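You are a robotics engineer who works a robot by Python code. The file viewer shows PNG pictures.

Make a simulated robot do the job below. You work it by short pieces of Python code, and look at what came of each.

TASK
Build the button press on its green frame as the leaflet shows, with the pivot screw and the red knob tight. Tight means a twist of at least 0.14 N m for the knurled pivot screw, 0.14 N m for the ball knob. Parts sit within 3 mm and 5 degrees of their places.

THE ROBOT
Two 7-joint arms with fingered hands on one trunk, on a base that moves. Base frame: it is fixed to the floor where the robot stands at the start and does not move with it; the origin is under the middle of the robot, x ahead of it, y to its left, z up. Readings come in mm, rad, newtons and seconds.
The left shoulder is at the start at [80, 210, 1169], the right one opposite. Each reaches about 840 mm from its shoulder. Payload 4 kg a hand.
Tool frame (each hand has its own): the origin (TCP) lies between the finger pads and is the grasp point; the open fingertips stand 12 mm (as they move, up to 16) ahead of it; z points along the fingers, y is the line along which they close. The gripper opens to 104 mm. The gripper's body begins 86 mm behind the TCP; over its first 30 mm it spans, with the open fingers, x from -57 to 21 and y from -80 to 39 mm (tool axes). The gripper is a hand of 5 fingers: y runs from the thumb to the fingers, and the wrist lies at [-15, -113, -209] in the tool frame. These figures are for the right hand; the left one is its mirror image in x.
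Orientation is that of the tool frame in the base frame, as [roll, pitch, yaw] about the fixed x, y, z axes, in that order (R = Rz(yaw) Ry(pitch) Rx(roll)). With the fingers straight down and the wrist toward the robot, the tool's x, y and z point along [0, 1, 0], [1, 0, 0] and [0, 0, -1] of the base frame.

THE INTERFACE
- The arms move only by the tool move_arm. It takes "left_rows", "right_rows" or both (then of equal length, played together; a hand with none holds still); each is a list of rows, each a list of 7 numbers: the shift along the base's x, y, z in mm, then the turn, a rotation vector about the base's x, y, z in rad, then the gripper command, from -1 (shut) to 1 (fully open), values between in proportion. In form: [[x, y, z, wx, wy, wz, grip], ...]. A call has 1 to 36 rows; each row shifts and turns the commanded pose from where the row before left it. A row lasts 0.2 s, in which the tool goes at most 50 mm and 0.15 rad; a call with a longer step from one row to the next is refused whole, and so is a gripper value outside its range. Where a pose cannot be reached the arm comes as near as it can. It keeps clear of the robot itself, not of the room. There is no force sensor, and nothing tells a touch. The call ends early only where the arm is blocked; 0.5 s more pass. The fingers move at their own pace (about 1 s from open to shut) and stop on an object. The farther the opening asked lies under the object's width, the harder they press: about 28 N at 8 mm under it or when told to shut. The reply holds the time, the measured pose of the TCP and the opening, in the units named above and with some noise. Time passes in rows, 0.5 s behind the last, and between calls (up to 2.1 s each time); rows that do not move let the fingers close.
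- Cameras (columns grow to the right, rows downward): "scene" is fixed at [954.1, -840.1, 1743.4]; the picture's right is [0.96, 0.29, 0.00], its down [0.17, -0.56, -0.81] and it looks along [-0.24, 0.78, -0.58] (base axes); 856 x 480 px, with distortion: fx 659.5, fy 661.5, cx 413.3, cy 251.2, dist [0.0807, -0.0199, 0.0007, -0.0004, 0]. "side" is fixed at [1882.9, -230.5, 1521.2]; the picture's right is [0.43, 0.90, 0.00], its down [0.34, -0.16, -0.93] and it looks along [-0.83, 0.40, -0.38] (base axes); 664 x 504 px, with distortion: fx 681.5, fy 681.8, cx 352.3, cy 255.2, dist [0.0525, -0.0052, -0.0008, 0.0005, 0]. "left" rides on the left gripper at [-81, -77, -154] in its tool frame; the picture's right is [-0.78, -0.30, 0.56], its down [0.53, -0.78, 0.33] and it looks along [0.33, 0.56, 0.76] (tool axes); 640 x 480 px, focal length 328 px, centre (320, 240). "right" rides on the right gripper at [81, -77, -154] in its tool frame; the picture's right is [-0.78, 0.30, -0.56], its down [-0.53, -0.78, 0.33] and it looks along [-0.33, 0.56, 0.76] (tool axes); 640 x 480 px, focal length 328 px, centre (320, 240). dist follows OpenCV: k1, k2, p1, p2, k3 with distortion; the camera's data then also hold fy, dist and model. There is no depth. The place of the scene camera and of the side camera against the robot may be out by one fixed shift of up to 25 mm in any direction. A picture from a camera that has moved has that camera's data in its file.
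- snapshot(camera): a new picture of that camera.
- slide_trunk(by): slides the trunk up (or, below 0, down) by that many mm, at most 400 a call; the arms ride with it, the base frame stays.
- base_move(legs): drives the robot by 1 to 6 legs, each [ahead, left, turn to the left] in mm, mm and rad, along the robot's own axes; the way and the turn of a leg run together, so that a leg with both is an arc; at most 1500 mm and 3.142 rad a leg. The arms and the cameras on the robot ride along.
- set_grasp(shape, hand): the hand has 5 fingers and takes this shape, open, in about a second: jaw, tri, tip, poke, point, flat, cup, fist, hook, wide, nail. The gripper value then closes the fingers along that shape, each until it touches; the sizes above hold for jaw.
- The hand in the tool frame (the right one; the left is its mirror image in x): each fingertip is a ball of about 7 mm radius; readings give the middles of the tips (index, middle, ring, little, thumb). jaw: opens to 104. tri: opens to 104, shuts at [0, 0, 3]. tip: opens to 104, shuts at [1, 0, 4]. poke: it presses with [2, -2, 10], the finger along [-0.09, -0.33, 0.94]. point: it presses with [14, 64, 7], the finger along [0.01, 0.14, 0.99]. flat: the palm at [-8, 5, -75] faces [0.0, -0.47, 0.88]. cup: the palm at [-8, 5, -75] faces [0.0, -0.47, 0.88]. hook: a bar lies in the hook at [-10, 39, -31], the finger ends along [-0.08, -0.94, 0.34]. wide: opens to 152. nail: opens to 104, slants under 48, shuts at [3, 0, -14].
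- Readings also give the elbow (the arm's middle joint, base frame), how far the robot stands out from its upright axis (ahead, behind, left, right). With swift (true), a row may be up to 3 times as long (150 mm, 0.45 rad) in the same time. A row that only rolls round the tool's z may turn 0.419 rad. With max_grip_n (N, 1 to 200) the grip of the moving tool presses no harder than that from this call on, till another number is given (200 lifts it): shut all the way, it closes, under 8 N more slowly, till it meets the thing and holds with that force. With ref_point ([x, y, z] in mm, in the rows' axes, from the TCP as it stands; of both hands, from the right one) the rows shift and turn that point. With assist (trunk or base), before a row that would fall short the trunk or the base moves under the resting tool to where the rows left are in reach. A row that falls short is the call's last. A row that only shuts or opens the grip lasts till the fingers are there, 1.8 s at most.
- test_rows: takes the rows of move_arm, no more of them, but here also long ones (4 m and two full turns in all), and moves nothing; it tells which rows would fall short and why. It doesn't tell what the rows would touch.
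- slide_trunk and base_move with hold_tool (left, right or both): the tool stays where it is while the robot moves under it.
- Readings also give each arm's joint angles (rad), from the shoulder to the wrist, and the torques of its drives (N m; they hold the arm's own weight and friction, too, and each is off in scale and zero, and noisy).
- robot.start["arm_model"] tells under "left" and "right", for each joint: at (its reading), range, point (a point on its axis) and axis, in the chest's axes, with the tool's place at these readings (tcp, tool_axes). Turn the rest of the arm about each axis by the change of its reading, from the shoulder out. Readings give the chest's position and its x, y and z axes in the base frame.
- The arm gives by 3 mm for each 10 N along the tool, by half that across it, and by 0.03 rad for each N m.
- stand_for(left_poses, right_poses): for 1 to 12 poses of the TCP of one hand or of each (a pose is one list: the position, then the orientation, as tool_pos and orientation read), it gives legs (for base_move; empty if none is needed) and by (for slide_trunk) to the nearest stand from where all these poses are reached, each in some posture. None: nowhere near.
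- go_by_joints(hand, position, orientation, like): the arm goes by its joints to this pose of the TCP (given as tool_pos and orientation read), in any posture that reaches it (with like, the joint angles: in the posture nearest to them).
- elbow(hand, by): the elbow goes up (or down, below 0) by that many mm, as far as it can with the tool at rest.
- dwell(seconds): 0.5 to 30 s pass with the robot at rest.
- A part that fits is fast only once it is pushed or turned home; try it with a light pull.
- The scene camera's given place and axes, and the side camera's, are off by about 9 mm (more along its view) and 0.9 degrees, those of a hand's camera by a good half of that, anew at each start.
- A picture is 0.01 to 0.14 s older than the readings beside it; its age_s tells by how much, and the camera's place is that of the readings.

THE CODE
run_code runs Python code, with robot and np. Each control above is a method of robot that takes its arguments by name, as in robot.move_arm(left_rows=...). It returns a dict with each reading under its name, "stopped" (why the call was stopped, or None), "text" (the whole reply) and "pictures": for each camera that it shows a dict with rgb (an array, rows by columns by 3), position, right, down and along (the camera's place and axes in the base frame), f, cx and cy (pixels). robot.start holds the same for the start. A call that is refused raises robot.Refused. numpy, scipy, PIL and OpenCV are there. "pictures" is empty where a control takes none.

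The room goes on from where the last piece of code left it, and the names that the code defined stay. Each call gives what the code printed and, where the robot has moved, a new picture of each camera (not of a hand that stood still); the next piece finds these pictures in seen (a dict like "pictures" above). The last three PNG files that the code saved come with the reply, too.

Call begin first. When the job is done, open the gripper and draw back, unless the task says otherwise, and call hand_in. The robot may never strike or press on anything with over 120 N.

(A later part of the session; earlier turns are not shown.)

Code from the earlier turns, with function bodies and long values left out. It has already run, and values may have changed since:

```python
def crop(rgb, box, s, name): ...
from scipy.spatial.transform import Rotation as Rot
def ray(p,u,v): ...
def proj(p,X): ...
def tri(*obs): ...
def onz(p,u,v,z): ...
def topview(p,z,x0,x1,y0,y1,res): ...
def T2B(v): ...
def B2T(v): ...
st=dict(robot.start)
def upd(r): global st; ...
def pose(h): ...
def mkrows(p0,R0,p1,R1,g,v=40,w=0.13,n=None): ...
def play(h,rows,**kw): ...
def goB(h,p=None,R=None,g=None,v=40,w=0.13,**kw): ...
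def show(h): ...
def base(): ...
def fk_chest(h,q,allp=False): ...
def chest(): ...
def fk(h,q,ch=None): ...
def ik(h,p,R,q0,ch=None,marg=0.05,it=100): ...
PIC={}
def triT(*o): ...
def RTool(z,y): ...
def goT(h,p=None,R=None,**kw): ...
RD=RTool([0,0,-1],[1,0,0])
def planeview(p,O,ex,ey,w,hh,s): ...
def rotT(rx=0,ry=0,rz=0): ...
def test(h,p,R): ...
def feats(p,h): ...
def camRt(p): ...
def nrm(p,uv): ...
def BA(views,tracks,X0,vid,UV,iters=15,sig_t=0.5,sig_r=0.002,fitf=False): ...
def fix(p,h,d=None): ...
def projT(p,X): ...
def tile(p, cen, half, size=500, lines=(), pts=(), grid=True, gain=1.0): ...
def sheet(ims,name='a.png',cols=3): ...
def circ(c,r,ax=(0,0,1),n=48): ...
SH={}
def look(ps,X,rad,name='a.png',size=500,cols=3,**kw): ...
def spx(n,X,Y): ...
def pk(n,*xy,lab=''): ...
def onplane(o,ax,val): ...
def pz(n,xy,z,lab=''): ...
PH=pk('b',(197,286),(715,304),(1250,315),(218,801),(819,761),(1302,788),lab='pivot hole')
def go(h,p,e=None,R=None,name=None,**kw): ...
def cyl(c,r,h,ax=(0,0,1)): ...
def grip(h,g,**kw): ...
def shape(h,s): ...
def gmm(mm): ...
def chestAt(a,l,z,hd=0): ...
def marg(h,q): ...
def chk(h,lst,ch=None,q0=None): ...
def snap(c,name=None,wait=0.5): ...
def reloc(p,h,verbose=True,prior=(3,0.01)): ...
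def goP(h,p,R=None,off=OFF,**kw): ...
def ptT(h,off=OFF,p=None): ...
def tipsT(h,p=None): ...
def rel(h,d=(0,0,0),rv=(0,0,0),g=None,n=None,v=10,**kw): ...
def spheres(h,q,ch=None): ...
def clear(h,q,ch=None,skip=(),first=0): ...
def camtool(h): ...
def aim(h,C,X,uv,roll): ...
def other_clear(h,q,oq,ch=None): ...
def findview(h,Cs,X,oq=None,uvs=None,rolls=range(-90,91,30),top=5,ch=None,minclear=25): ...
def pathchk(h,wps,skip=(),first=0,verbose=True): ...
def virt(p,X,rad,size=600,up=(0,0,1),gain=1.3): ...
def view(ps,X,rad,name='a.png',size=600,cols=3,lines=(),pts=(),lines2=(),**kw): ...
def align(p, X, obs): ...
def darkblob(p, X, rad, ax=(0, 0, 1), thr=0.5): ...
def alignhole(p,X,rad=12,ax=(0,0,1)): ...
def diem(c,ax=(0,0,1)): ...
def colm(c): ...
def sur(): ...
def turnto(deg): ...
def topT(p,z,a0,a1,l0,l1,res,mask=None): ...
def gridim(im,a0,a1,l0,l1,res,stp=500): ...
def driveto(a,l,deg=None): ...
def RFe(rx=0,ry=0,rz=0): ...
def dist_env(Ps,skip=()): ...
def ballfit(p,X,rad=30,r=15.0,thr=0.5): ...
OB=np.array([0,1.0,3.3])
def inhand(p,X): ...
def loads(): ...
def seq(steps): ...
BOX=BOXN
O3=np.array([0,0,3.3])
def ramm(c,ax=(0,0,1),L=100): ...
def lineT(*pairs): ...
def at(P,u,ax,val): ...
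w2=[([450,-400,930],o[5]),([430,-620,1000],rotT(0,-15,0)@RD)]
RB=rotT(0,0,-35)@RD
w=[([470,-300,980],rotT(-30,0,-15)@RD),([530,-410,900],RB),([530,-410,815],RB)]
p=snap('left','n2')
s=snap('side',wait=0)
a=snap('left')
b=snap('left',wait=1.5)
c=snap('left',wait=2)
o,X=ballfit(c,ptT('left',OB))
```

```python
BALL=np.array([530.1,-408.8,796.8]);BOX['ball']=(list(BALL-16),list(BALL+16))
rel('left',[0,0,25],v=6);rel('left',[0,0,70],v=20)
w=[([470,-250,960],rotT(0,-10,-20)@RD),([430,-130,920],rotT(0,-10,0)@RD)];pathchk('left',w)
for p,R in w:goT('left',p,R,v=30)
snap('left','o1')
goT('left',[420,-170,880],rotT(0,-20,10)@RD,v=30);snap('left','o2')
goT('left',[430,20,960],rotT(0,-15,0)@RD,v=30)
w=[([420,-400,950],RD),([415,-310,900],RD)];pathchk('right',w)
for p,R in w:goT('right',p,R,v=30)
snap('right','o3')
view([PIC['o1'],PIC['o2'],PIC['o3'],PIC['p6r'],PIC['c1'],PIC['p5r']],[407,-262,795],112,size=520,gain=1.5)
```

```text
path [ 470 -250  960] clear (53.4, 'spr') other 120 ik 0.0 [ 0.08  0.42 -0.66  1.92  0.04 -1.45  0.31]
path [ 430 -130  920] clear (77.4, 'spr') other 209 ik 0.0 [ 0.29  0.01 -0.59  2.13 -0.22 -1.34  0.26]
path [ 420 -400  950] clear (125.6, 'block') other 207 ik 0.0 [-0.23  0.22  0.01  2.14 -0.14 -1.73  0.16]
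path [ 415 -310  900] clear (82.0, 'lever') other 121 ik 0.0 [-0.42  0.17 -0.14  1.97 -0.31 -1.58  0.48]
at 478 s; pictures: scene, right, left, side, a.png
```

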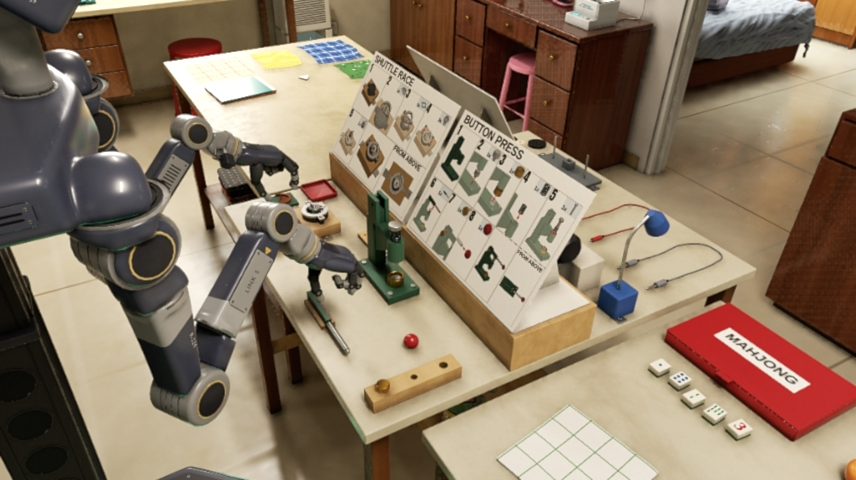

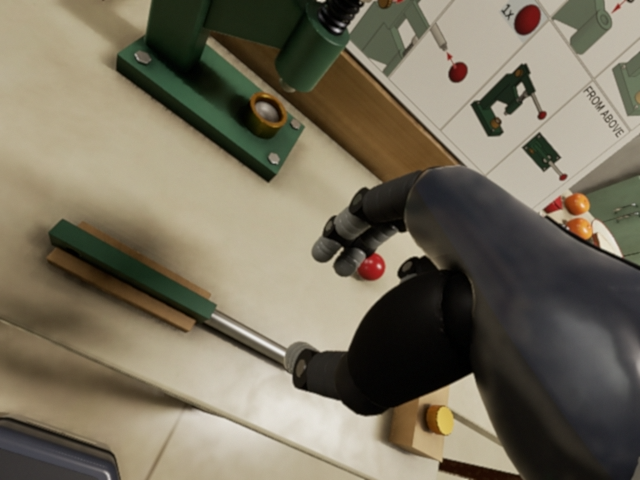

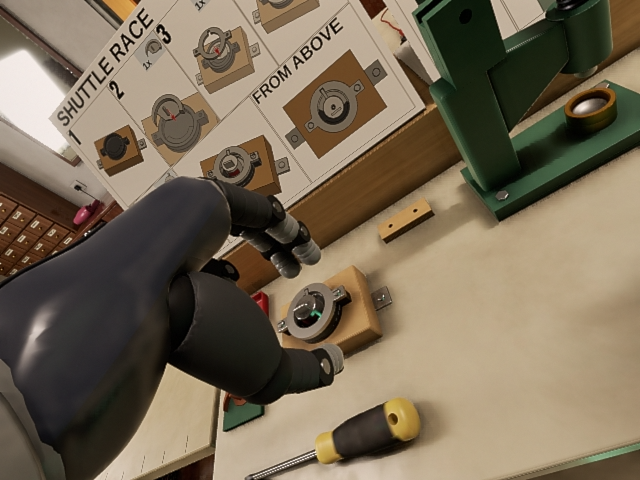

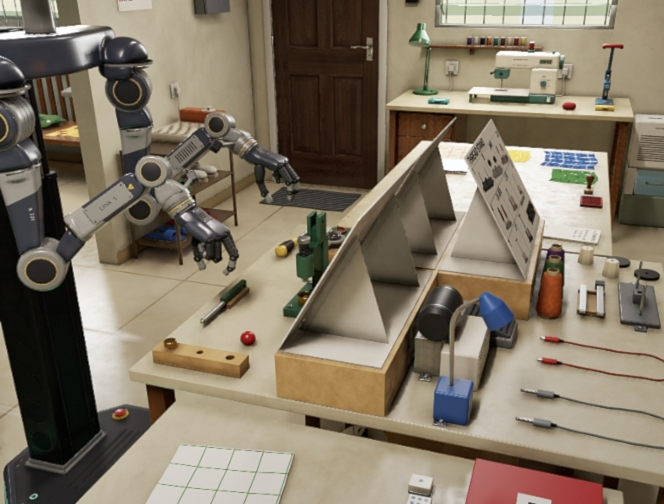

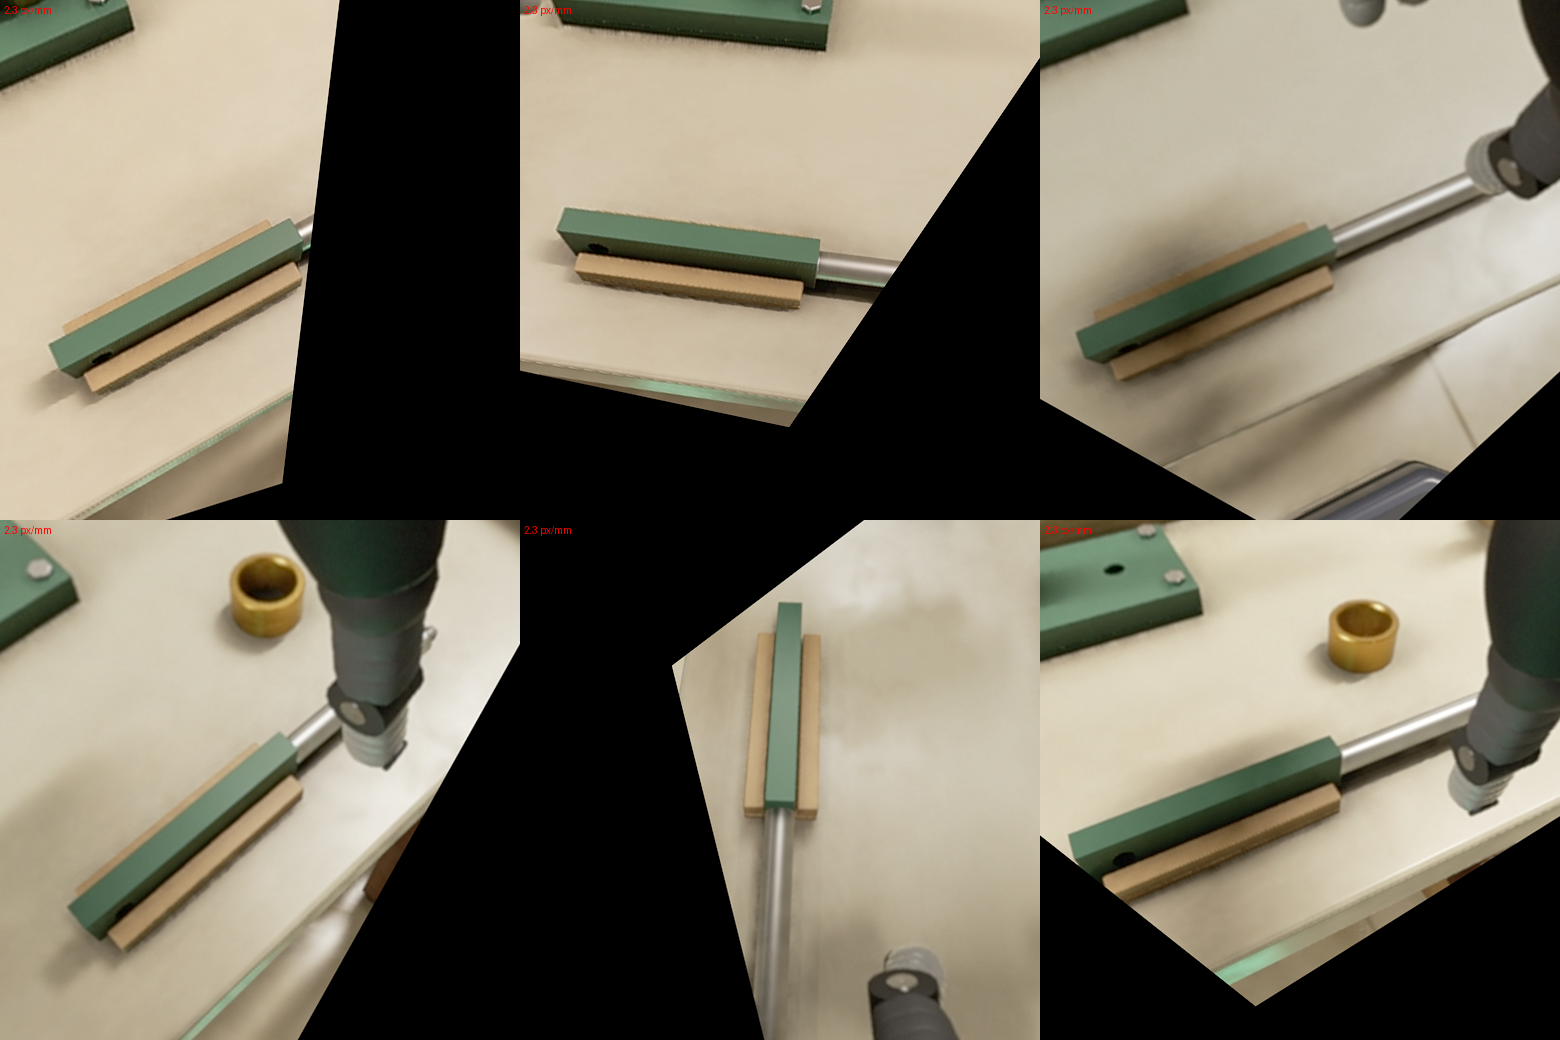

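```python
a1=pk('a',(50,345),(565,207),(1076,334),(68,907),(801,603),(1069,835),lab='left far top')
a2=pk('a',(61,366),(556,230),(1086,359),(86,927),(779,602),(1078,858),lab='left near top')
a3=pk('a',(290,219),(820,239),(1328,226),(280,733),(796,800),(1330,737),lab='right far top')
a4=pk('a',(302,238),(817,262),(1336,247),(297,750),(766,800),(1341,755),lab='right near top')
hh=pk('a',(102,358),(598,248),(1129,348),(125,911),(1125,860),lab='hole')
pk('a',(296,263),(803,282),(1327,267),(289,776),(1332,785),lab='near rail right far top')
pk('a',(85,375),(579,254),(1110,363),(108,930),lab='near rail left far top')
view([PIC['c3'],PIC['c4'],PIC['p3'],PIC['d3'],PIC['d1'],PIC['c6']],[408,-362,793],25,'b.png',size=450,gain=1.4)
```

```text
left far top [ 413.3 -169.8  809. ] err 4.9
left near top [ 402.4 -170.3  809.5] err 4.9
right far top [ 412.7 -278.6  808.1] err 3.1
right near top [ 402.2 -278.2  807.8] err 4.7
hole [ 401.  -184.4  798.6] err 4.5
near rail right far top [ 399.  -273.1  794.2] err 4.6
near rail left far top [ 399.7 -174.7  794.7] err 5.1
at 478 s; pictures: b.png
```

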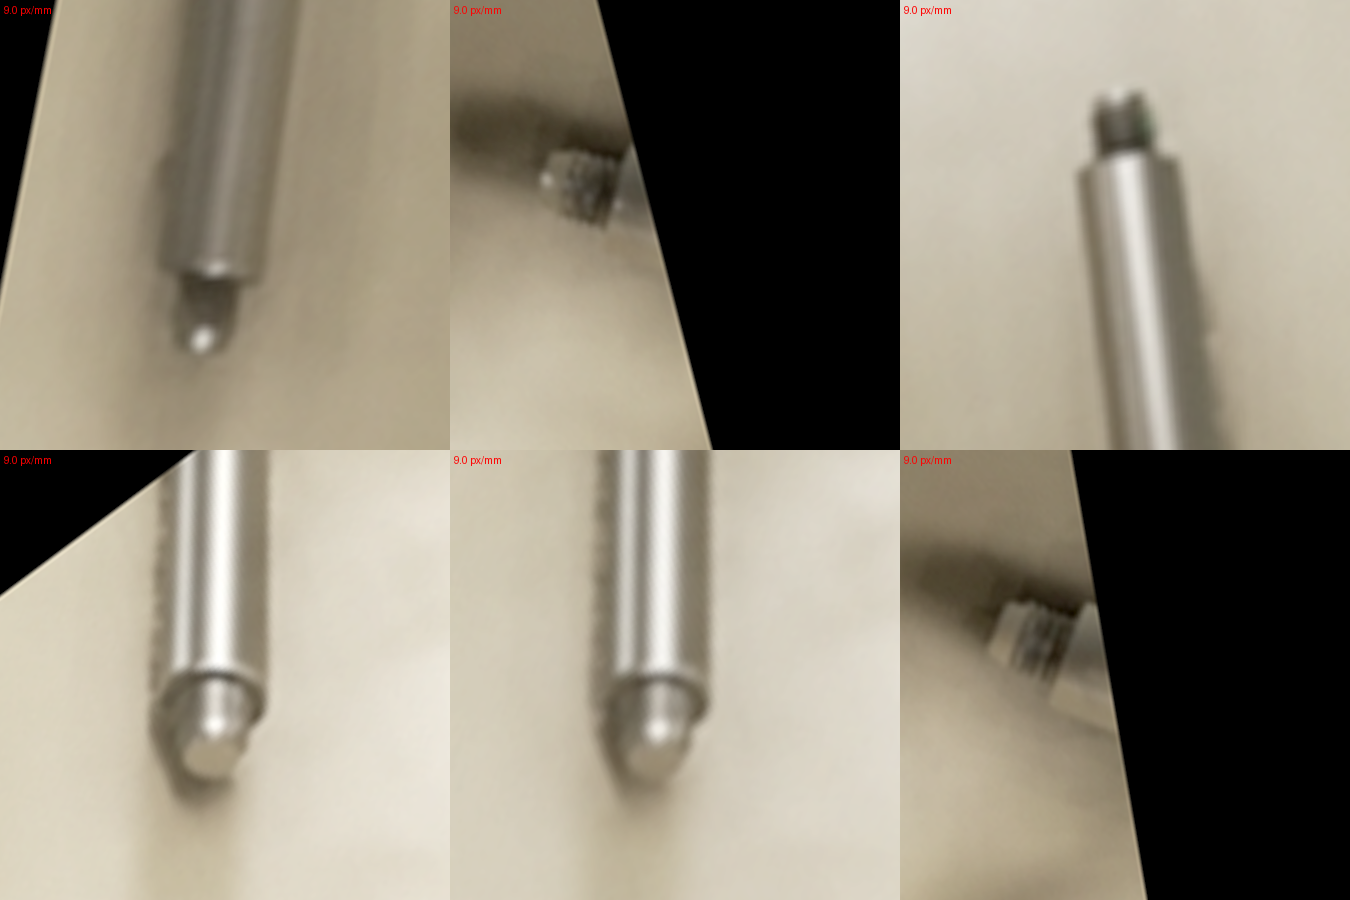

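```python
qR=chk('right',[([592,-228,982],RD)])
VW=findview('left',[(400,-151,973),(380,-151,973),(420,-151.3,973)],list(PH),qR,uvs=[(470,200),(450,150),(500,250),(430,120),(520,180)],rolls=range(-45,61,15),minclear=25,top=6)
LG=np.array([407.5,-258,802.8])
w=[(LG+[0,0,40],RD)];pathchk('right',w);chk('right',[(LG,RD)])
goP('right',*w[0],v=20,g=gmm(34));p=snap('right','q1')
def levm(e,yaw=0,pitch=0,W=11.5,H=22):
    # e: middle of the left end's top edge
    Rm=Rot.from_euler('xz',[pitch,yaw]).as_matrix();f=lambda v:np.array(e)+np.array(v,float)@Rm.T
    top=[[W/2,0,0],[W/2,-108.5,0],[-W/2,-108.5,0],[-W/2,0,0],[W/2,0,0]];side=[[-W/2,0,0],[-W/2,0,-H],[-W/2,-108.5,-H],[-W/2,-108.5,0]]
    return [f(top),f(side),f(circ([-W/2,-14.5,-H/2],4.3,(1,0,0))),f(circ([0,-194,-H/2],6,(0,1,0))),f(circ([0,-202,-H/2],3,(0,1,0)))]
view([p,PIC['o2']],[407.5,-235,800],75,size=750,gain=1.5,lines=levm([407.8,-170,808.8],-0.004))
```

```text
[ 592 -228  982] e 0.0 q [-0.43  0.88 -0.12  1.22 -0.22 -1.53  0.48] marg 0.47 elbow [ 269. -379. 1023.] wrist [ 479. -243. 1191.]
95 (380, -151, 973) (430, 120) 60 tcp [536. -40. 972.] q [ 0.45 -0.12 -0.49  1.9  -0.57 -0.3   0.11] clear 56.3 col other 81
95 (380, -151, 973) (430, 120) 45 tcp [536. -44. 942.] q [ 0.58 -0.15 -0.55  1.84 -0.37 -0.23  0.16] clear 58.2 col other 107
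94 (400, -151, 973) (430, 120) 60 tcp [556. -40. 972.] q [ 0.37 -0.04 -0.43  1.84 -0.61 -0.33  0.19] clear 48.8 col other 80
94 (400, -151, 973) (430, 120) 45 tcp [556. -44. 942.] q [ 0.48 -0.07 -0.5   1.78 -0.5  -0.26  0.34] clear 49.3 col other 106
94 (380, -151, 973) (450, 150) 60 tcp [539. -46. 989.] q [ 0.59 -0.14 -0.6   1.89 -0.54 -0.17  0.04] clear 53.5 col other 68
94 (380, -151, 973) (430, 120) 30 tcp [535. -56. 915.] q [ 0.65 -0.18 -0.58  1.77 -0.15 -0.16  0.19] clear 53.7 col other 132
path [ 408. -258.  843.] clear (24.8, 'lever') other 98 ik 0.0 [-0.51  0.15 -0.23  1.78 -0.39 -1.43  0.7 ]
[ 408. -258.  803.] e 0.0 q [-0.5   0.1  -0.23  1.69 -0.41 -1.3   0.75] marg 0.7 elbow [  80. -467.  928.] wrist [ 294. -273. 1012.]
at 480 s; pictures: scene, right, side, a.png
```

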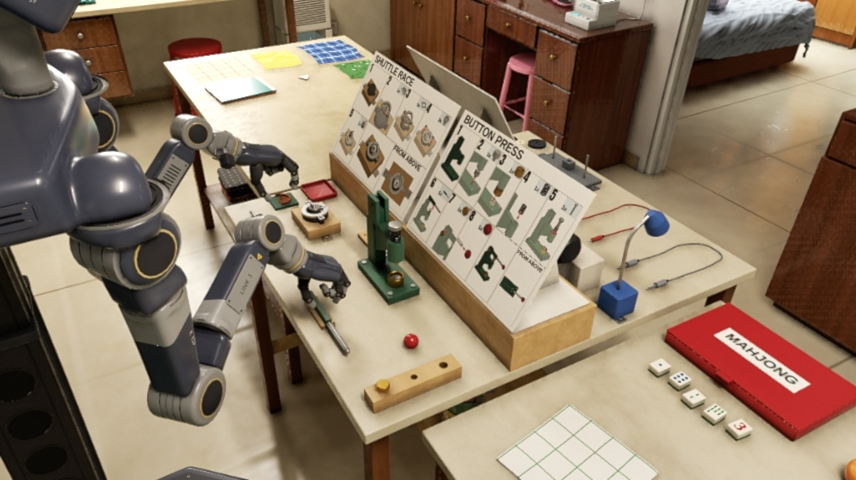

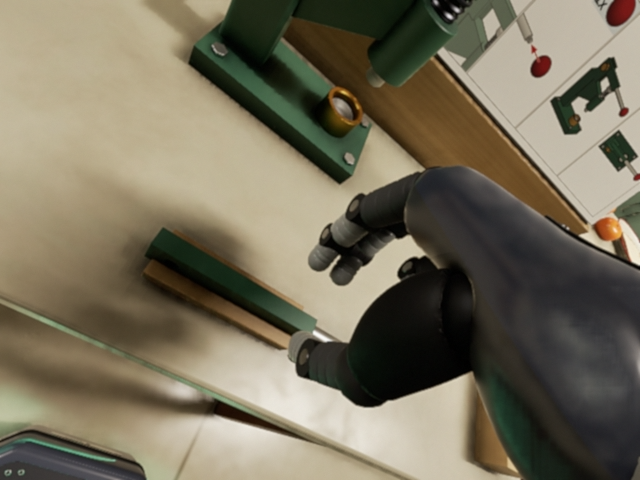

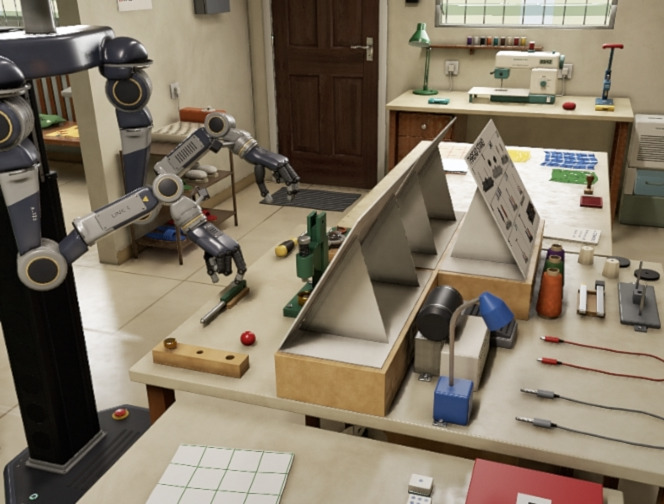

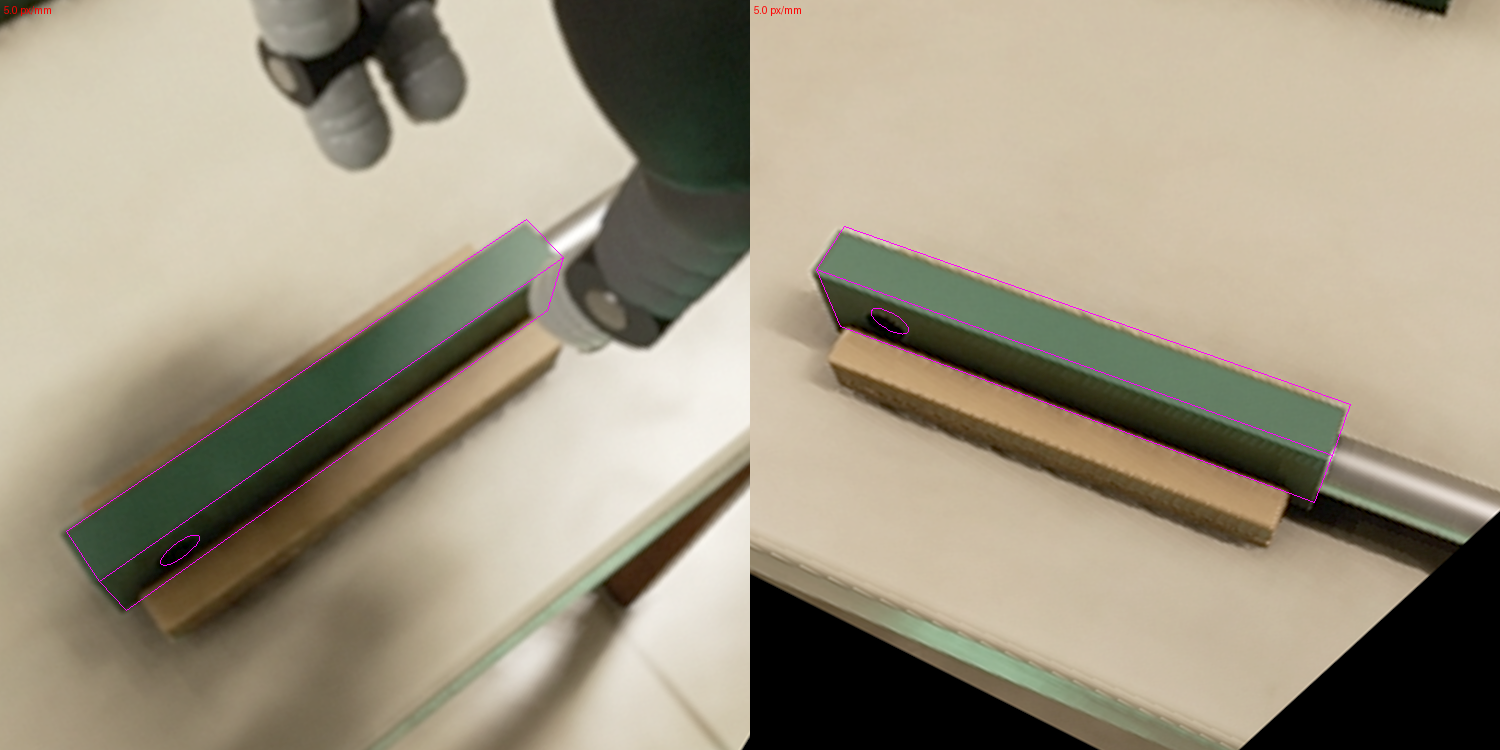

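```python
LVW=VW[1]
OL=np.array([0,-2,3.3])
d=np.array([407.4,-258,803.2])-ptT('right',OL,PIC['q1']);print(d)
rel('right',d,v=6,g=gmm(30));p0=snap('right');print(ptT('right',OL))
grip('right',-1,max_grip_n=18);p1=snap('right');print(st['right_finger_gap'],st['right_fingertips'])
rel('right',[0,0,6],v=2);p2=snap('right');print(st['right_finger_gap'],ptT('right',OL))
sheet([tile(q,(260,290),130,520,gain=1.4) for q in (p0,p1,p2)])
```

```text
[  2.46644523  -1.30647466 -38.89682053]
[ 409.29704257 -259.72814032  803.59881692]
5.5 [[8.8, 6.6, 3.7], [-10.1, 8.1, 4.2], [-24.5, -6.3, -61.8], [-35.9, -6.0, -67.6], [-0.2, -13.7, 2.8]]
4.8 [ 409.0903931  -259.65249077  807.79682549]
at 486 s; pictures: scene, right, side, a.png
```

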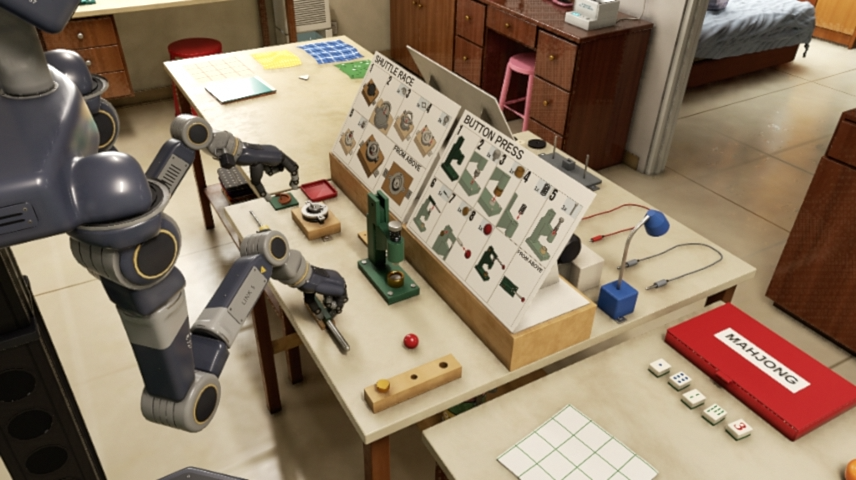

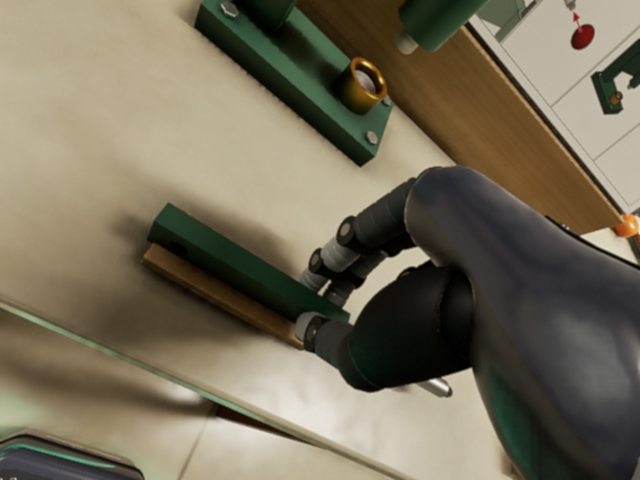

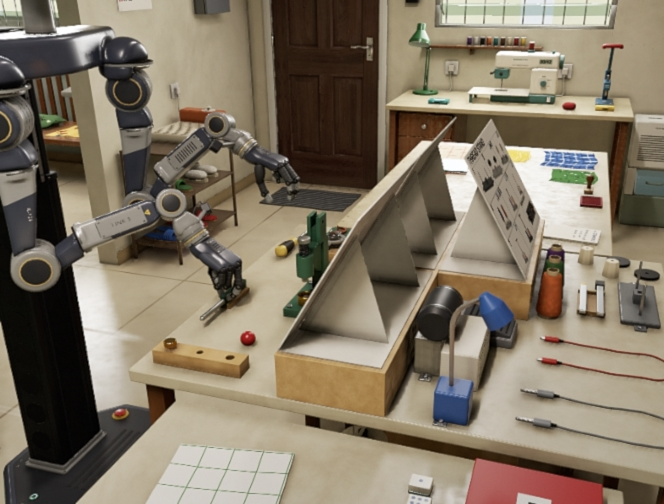

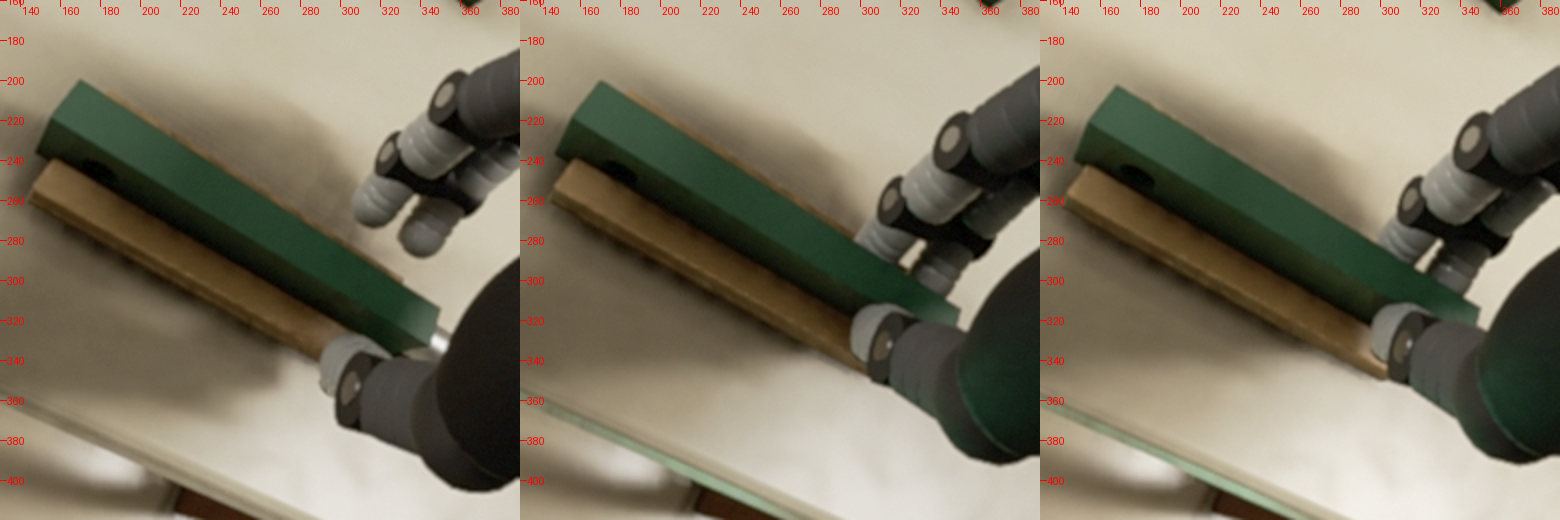

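```python
rel('right',[0,0,18],v=4);p3=snap('right');p4=snap('right',wait=2);print(st['right_finger_gap'])
sheet([tile(q,(260,290),130,520,gain=1.4) for q in (p2,p3,p4)])
```

```text
4.8
at 489 s; pictures: scene, right, side, a.png
```

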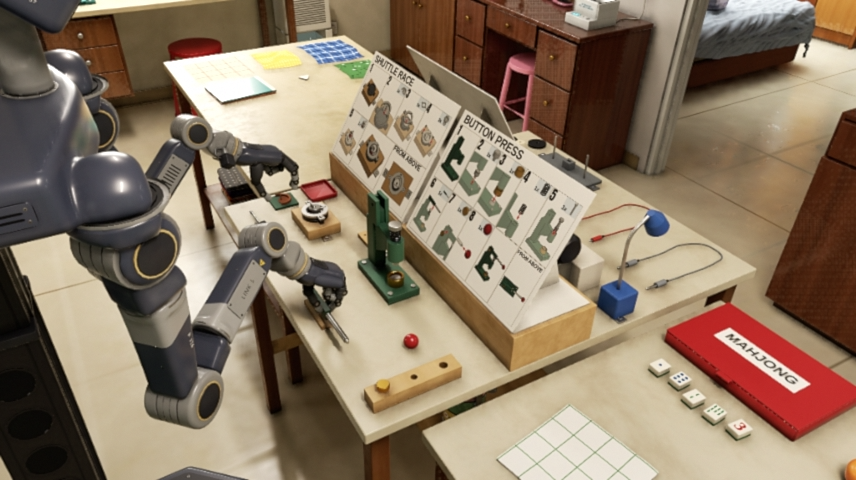

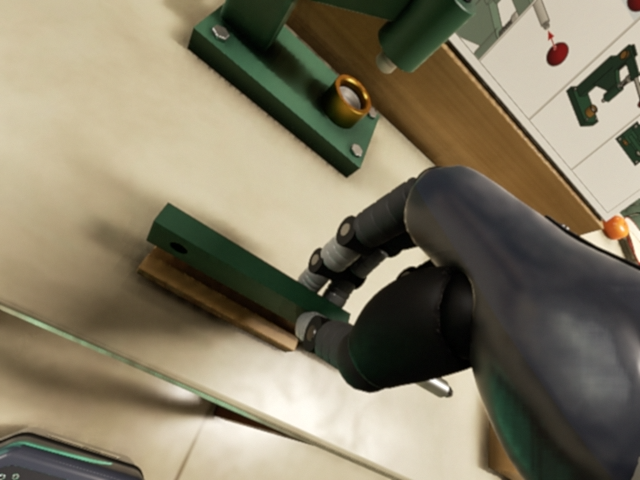

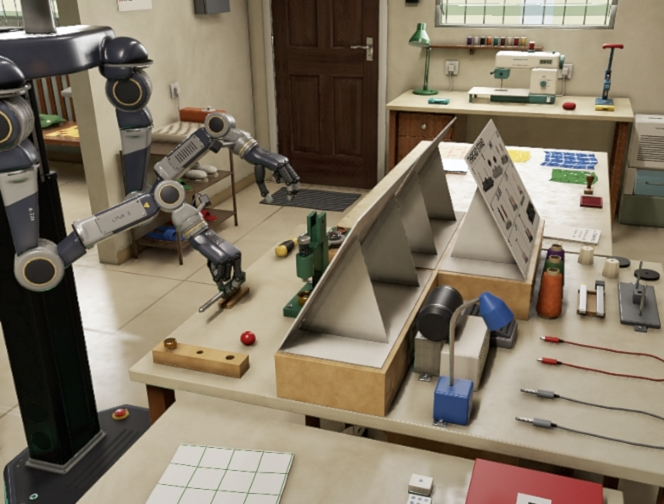

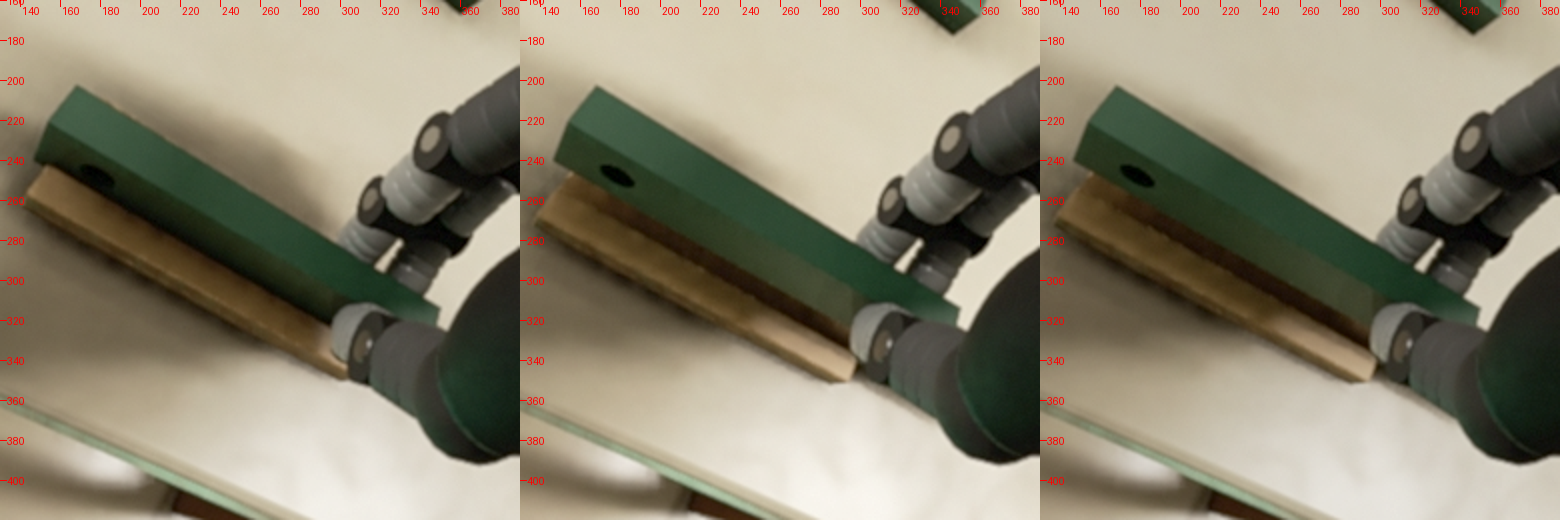

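```python
w=[([430,-270,920],RD),([490,-270,1025],RD),([592.3,-232,1020],RD)];pathchk('right',w)
for p,R in w:goP('right',p,R,off=OL,v=15)
w=[(LVW[4]+[-40,20,10],LVW[5]),(LVW[4],LVW[5])];c=pathchk('left',w)
grip('left',gmm(15))
for p,R in w:goT('left',p,R,v=25)
pl=snap('left','r1l');pr=snap('right','r1r',wait=0);loads();print(B2T(pl['position']))
e0=ptT('right',OL)+[-1.5,89.6,5.3];print(e0)
def forkm():
    L=[]
    for (x0,x1) in((578,586.2),(600,608.3)):
        L.append(np.array([[x0,-171,988.3],[x0+.5,-130.2,988.3],[x1+.5,-130.2,988.3],[x1,-171,988.3],[x0,-171,988.3]]))
    return L+[circ(PH,4.3,(1,0,0))]
view([pl,pr],[592,-185,1000],70,size=750,gain=1.5,lines=levm(e0),lines2=forkm())
```

```text
path [ 430 -270  920] clear (27.7, 'lever') other 83 ik 0.0 [-0.47  0.32 -0.19  1.88 -0.32 -1.66  0.55]
path [ 490 -270 1025] clear (80.1, 'spr') other 84 ik 0.0 [-0.43  0.72 -0.13  1.74 -0.25 -1.88  0.41]
path [ 592. -232. 1020.] clear (42.0, 'spr') other 136 ik 0.0 [-0.43  0.95 -0.11  1.24 -0.21 -1.62  0.45]
path [496. -24. 952.] clear (94.3, 'shuttle') other 153 ik 0.0 [ 0.43 -0.28 -0.3   1.98  0.12 -0.22 -0.33]
path [536. -44. 942.] clear (58.2, 'col') other 144 ik 0.0 [ 0.79 -0.18 -0.73  1.85 -0.21 -0.21 -0.04]
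gaps 14.8 4.9
[ 378.63810115 -151.21053911  974.61136685]
[ 591.48123022 -142.25604846 1023.80519804]
at 501 s; pictures: scene, right, left, side, a.png
```

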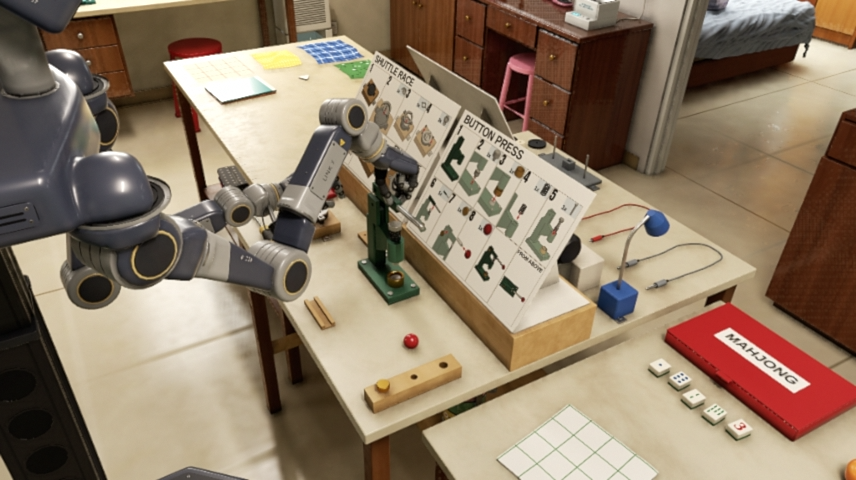

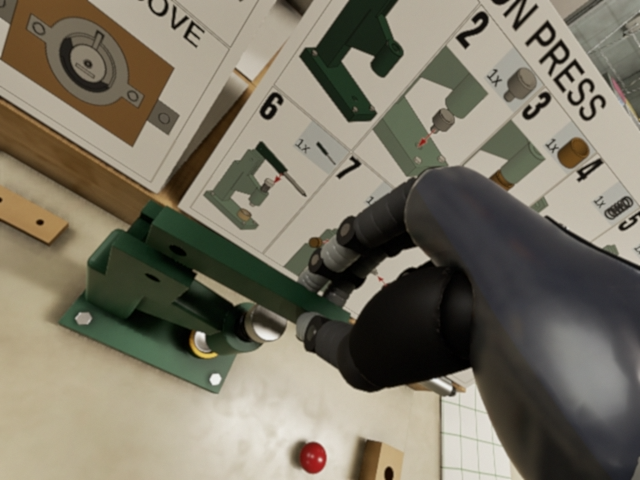

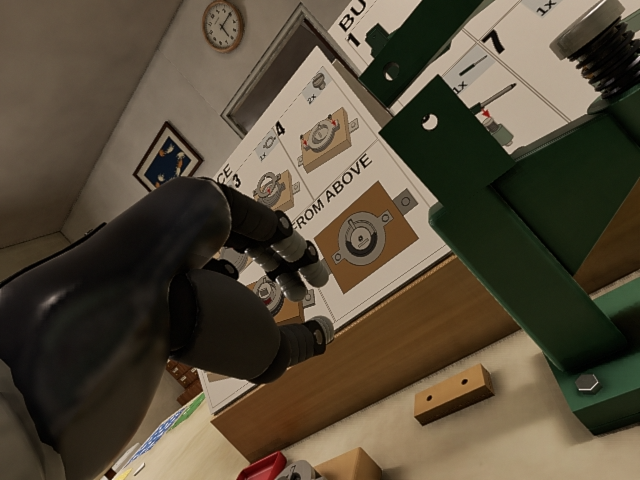

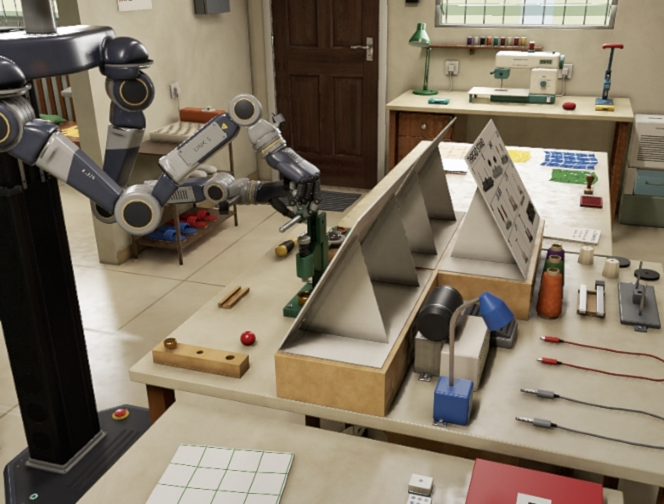

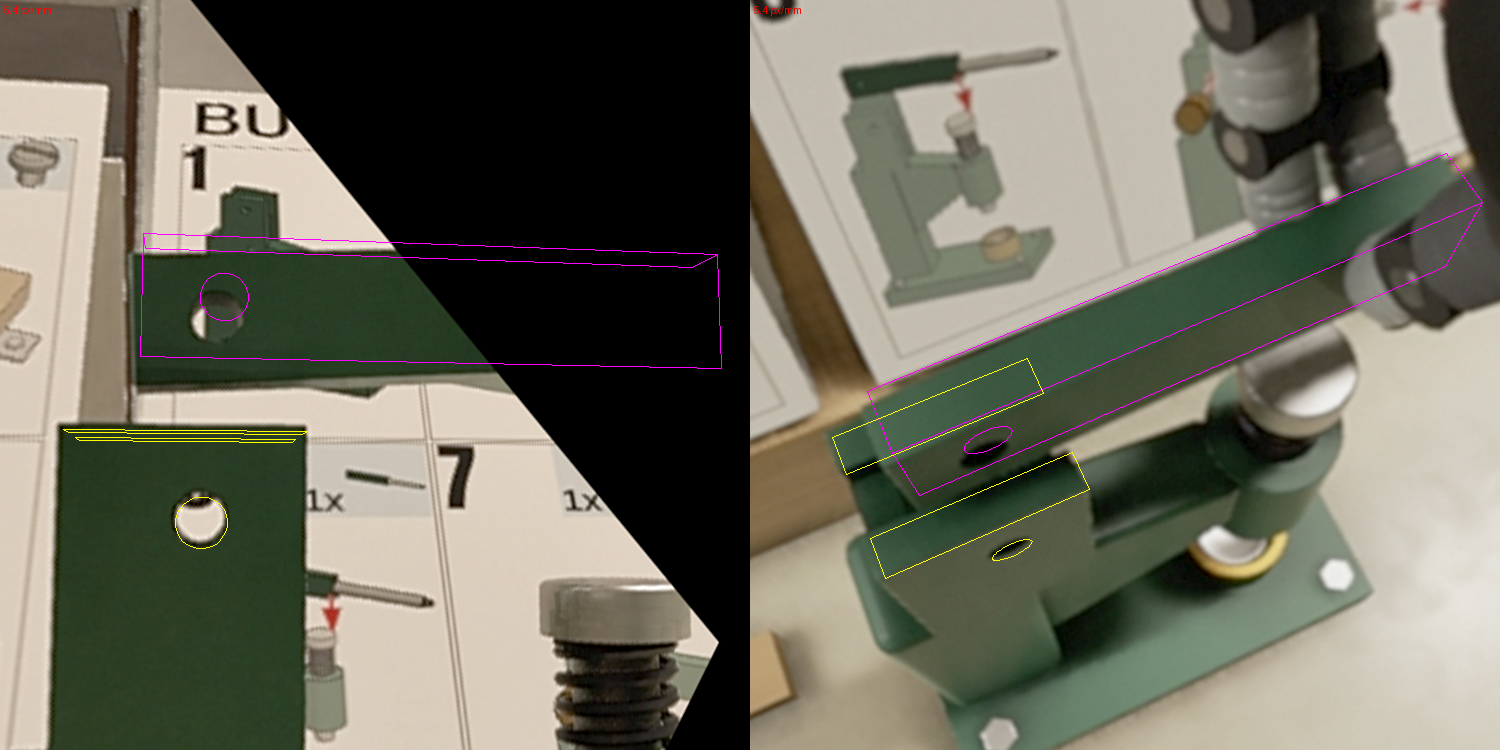

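```python
rel('right',[0,-1,-4],rv=[0.05,0,0],n=4);rel('right',[0,0,-5],v=3)
pl=snap('left','r2l');pr=snap('right','r2r',wait=0)
pl=alignhole(pl,PH,7,(1,0,0),) if False else pl
pr=alignhole(pr,PH,8,(1,0,0))
view([pl,pr],[592,-165,992],45,size=750,gain=1.8,lines2=forkm())
view([pl,pr],[592,-215,1000],45,'b.png',size=750,gain=1.8,lines2=forkm()+[circ([592.4,-230.2,961.8],13.2)])
```

```text
hole seen off by [0.  1.1 0.8] r 3.98
at 503 s; pictures: scene, right, side, a.png, b.png
```

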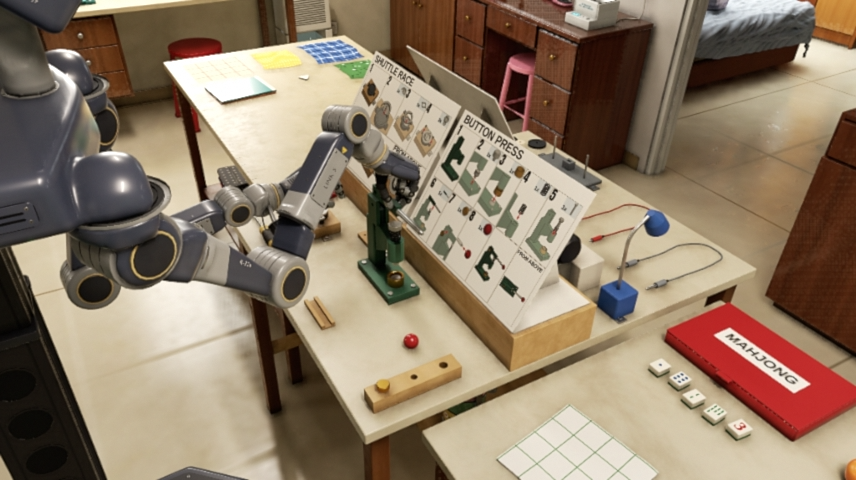

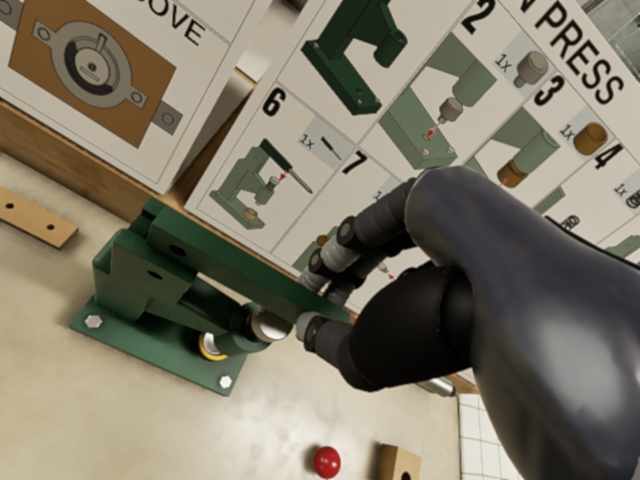

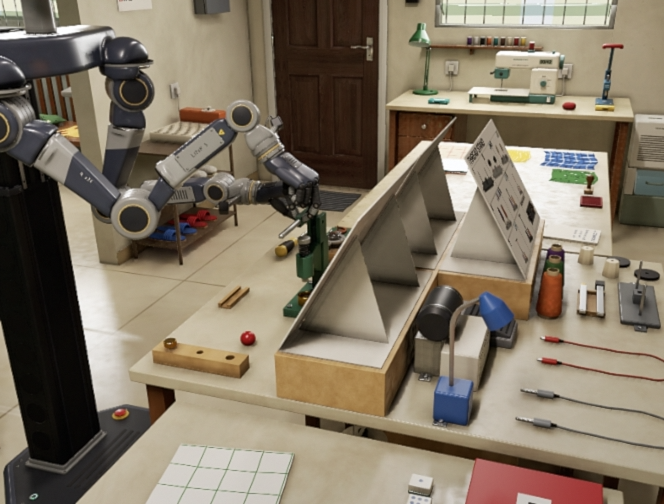

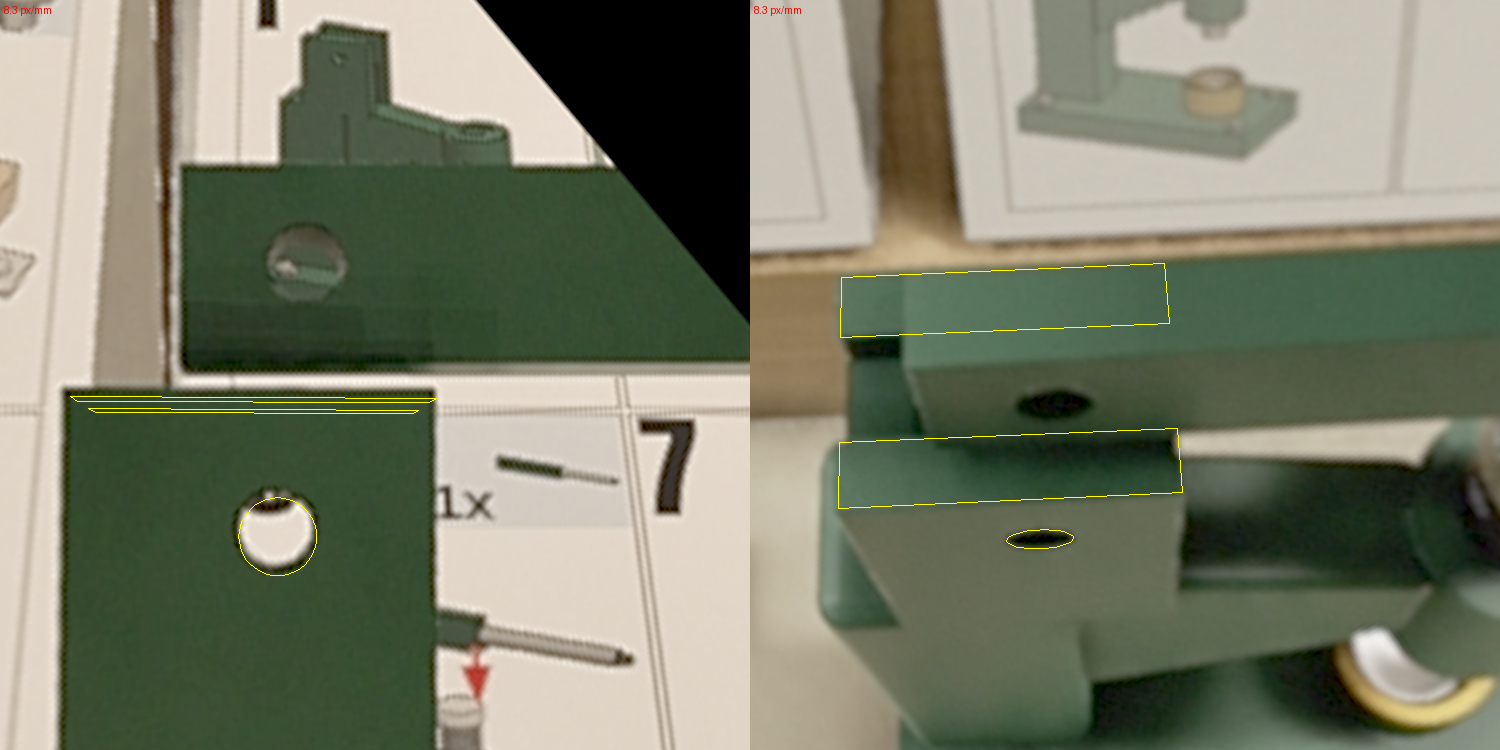

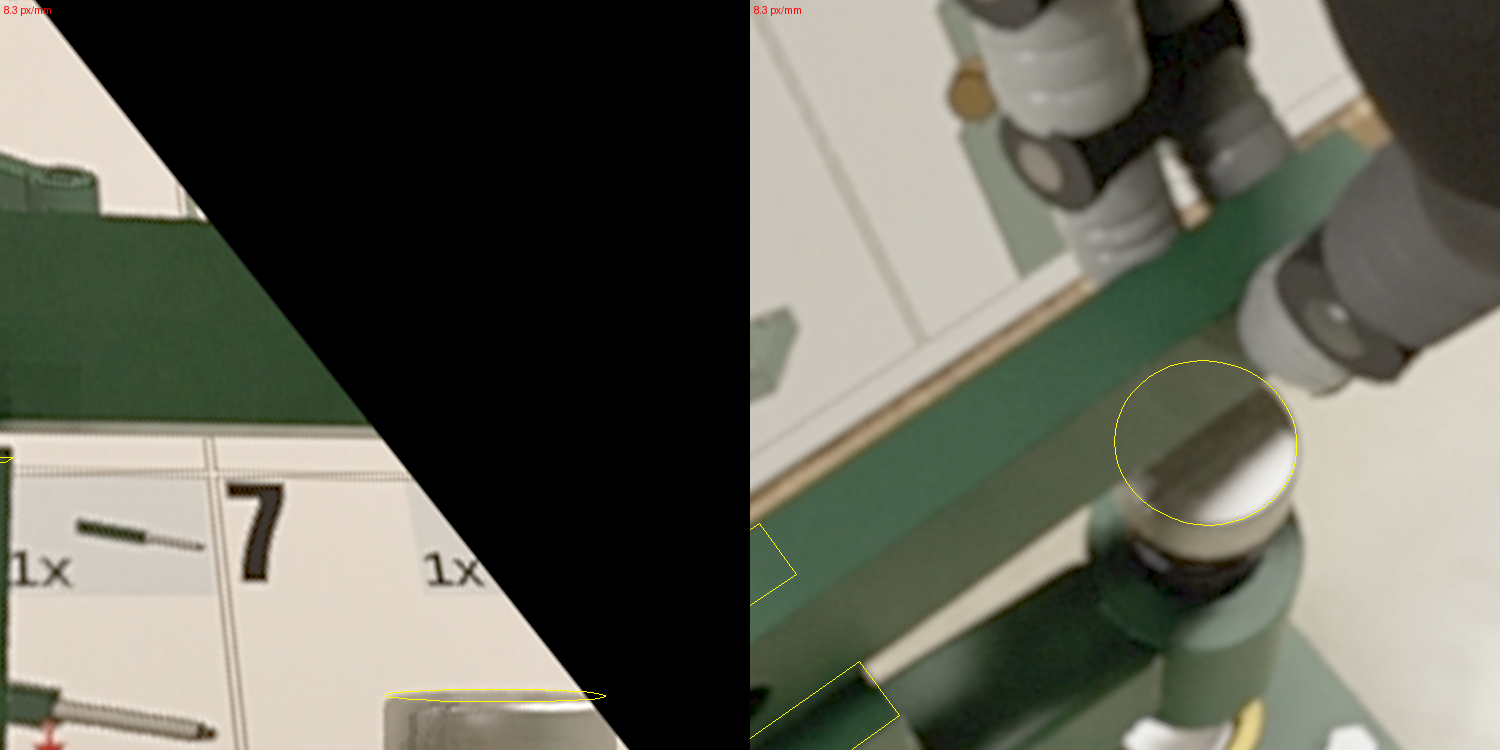

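```python
def realign(n,i,X,xy):
    meta=SH[n][0];q=meta[i][0];meta[i]=(align(q,X,spx(n,*xy)),0,0,1)
realign('a',0,PH,(275,529))
pk('a',(182,167),(910,366),lab='near left top');pk('a',(306,263),(1054,404),lab='hole')
pk('a',(65,389),(839,508),lab='fork nl');pk('a',(435,391),(1183,492),lab='fork nr')
print(onplane(spx('a',903,275),2,1014.5))
for nm,(l_,r_) in dict(top=(((182,167),(610,169)),((910,366),(1499,337))),bot=(((190,360),(745,362)),((1200,431),(1450,417)))).items():
    P_,u_=lineT([spx('a',*x) for x in l_],[spx('a',*x) for x in r_]);u_*=np.sign(u_[1]);print(nm,u_.round(4),at(P_,u_,1,-145),at(P_,u_,1,-230))
print([onplane(spx('a',*x),2,1014.5) for x in ((903,275),(1499,243))],onplane(spx('b',1341,129),2,1014.5))
```

```text
near left top [ 585.2 -142.3 1014.7] err 1.2
hole [ 584.3 -156.7 1003.5] err 0.7
fork nl [ 578.5 -130.1  988.3] err 1.4
fork nr [ 578.1 -171.1  988.2] err 0.3
[ 595.9 -141.4 1014.5]
top [ 0.0077  0.9999 -0.0068] [ 585.2 -145.  1014.7] [ 584.5 -230.  1015.3]
bot [-0.0004  1.     -0.0022] [ 584.3 -145.   992.1] [ 584.3 -230.   992.3]
[array([ 595.9, -141.4, 1014.5]), array([ 595.9, -205.7, 1014.5])] [ 596.2 -251.1 1014.5]
at 503 s; pictures: none, as the robot has not moved
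```

```python
rel('right',[2.7,1.9,-1],rv=[0.005,-0.025,0],n=3)
pl=snap('left');pr=snap('right',wait=0);pr=alignhole(pr,PH,8,(1,0,0))
view([pl,pr],[592,-165,992],45,size=750,gain=1.8,lines2=forkm())
```

```text
hole seen off by [-0.  -0.1 -1.1] r 8.22
at 505 s; pictures: scene, right, side, a.png
```

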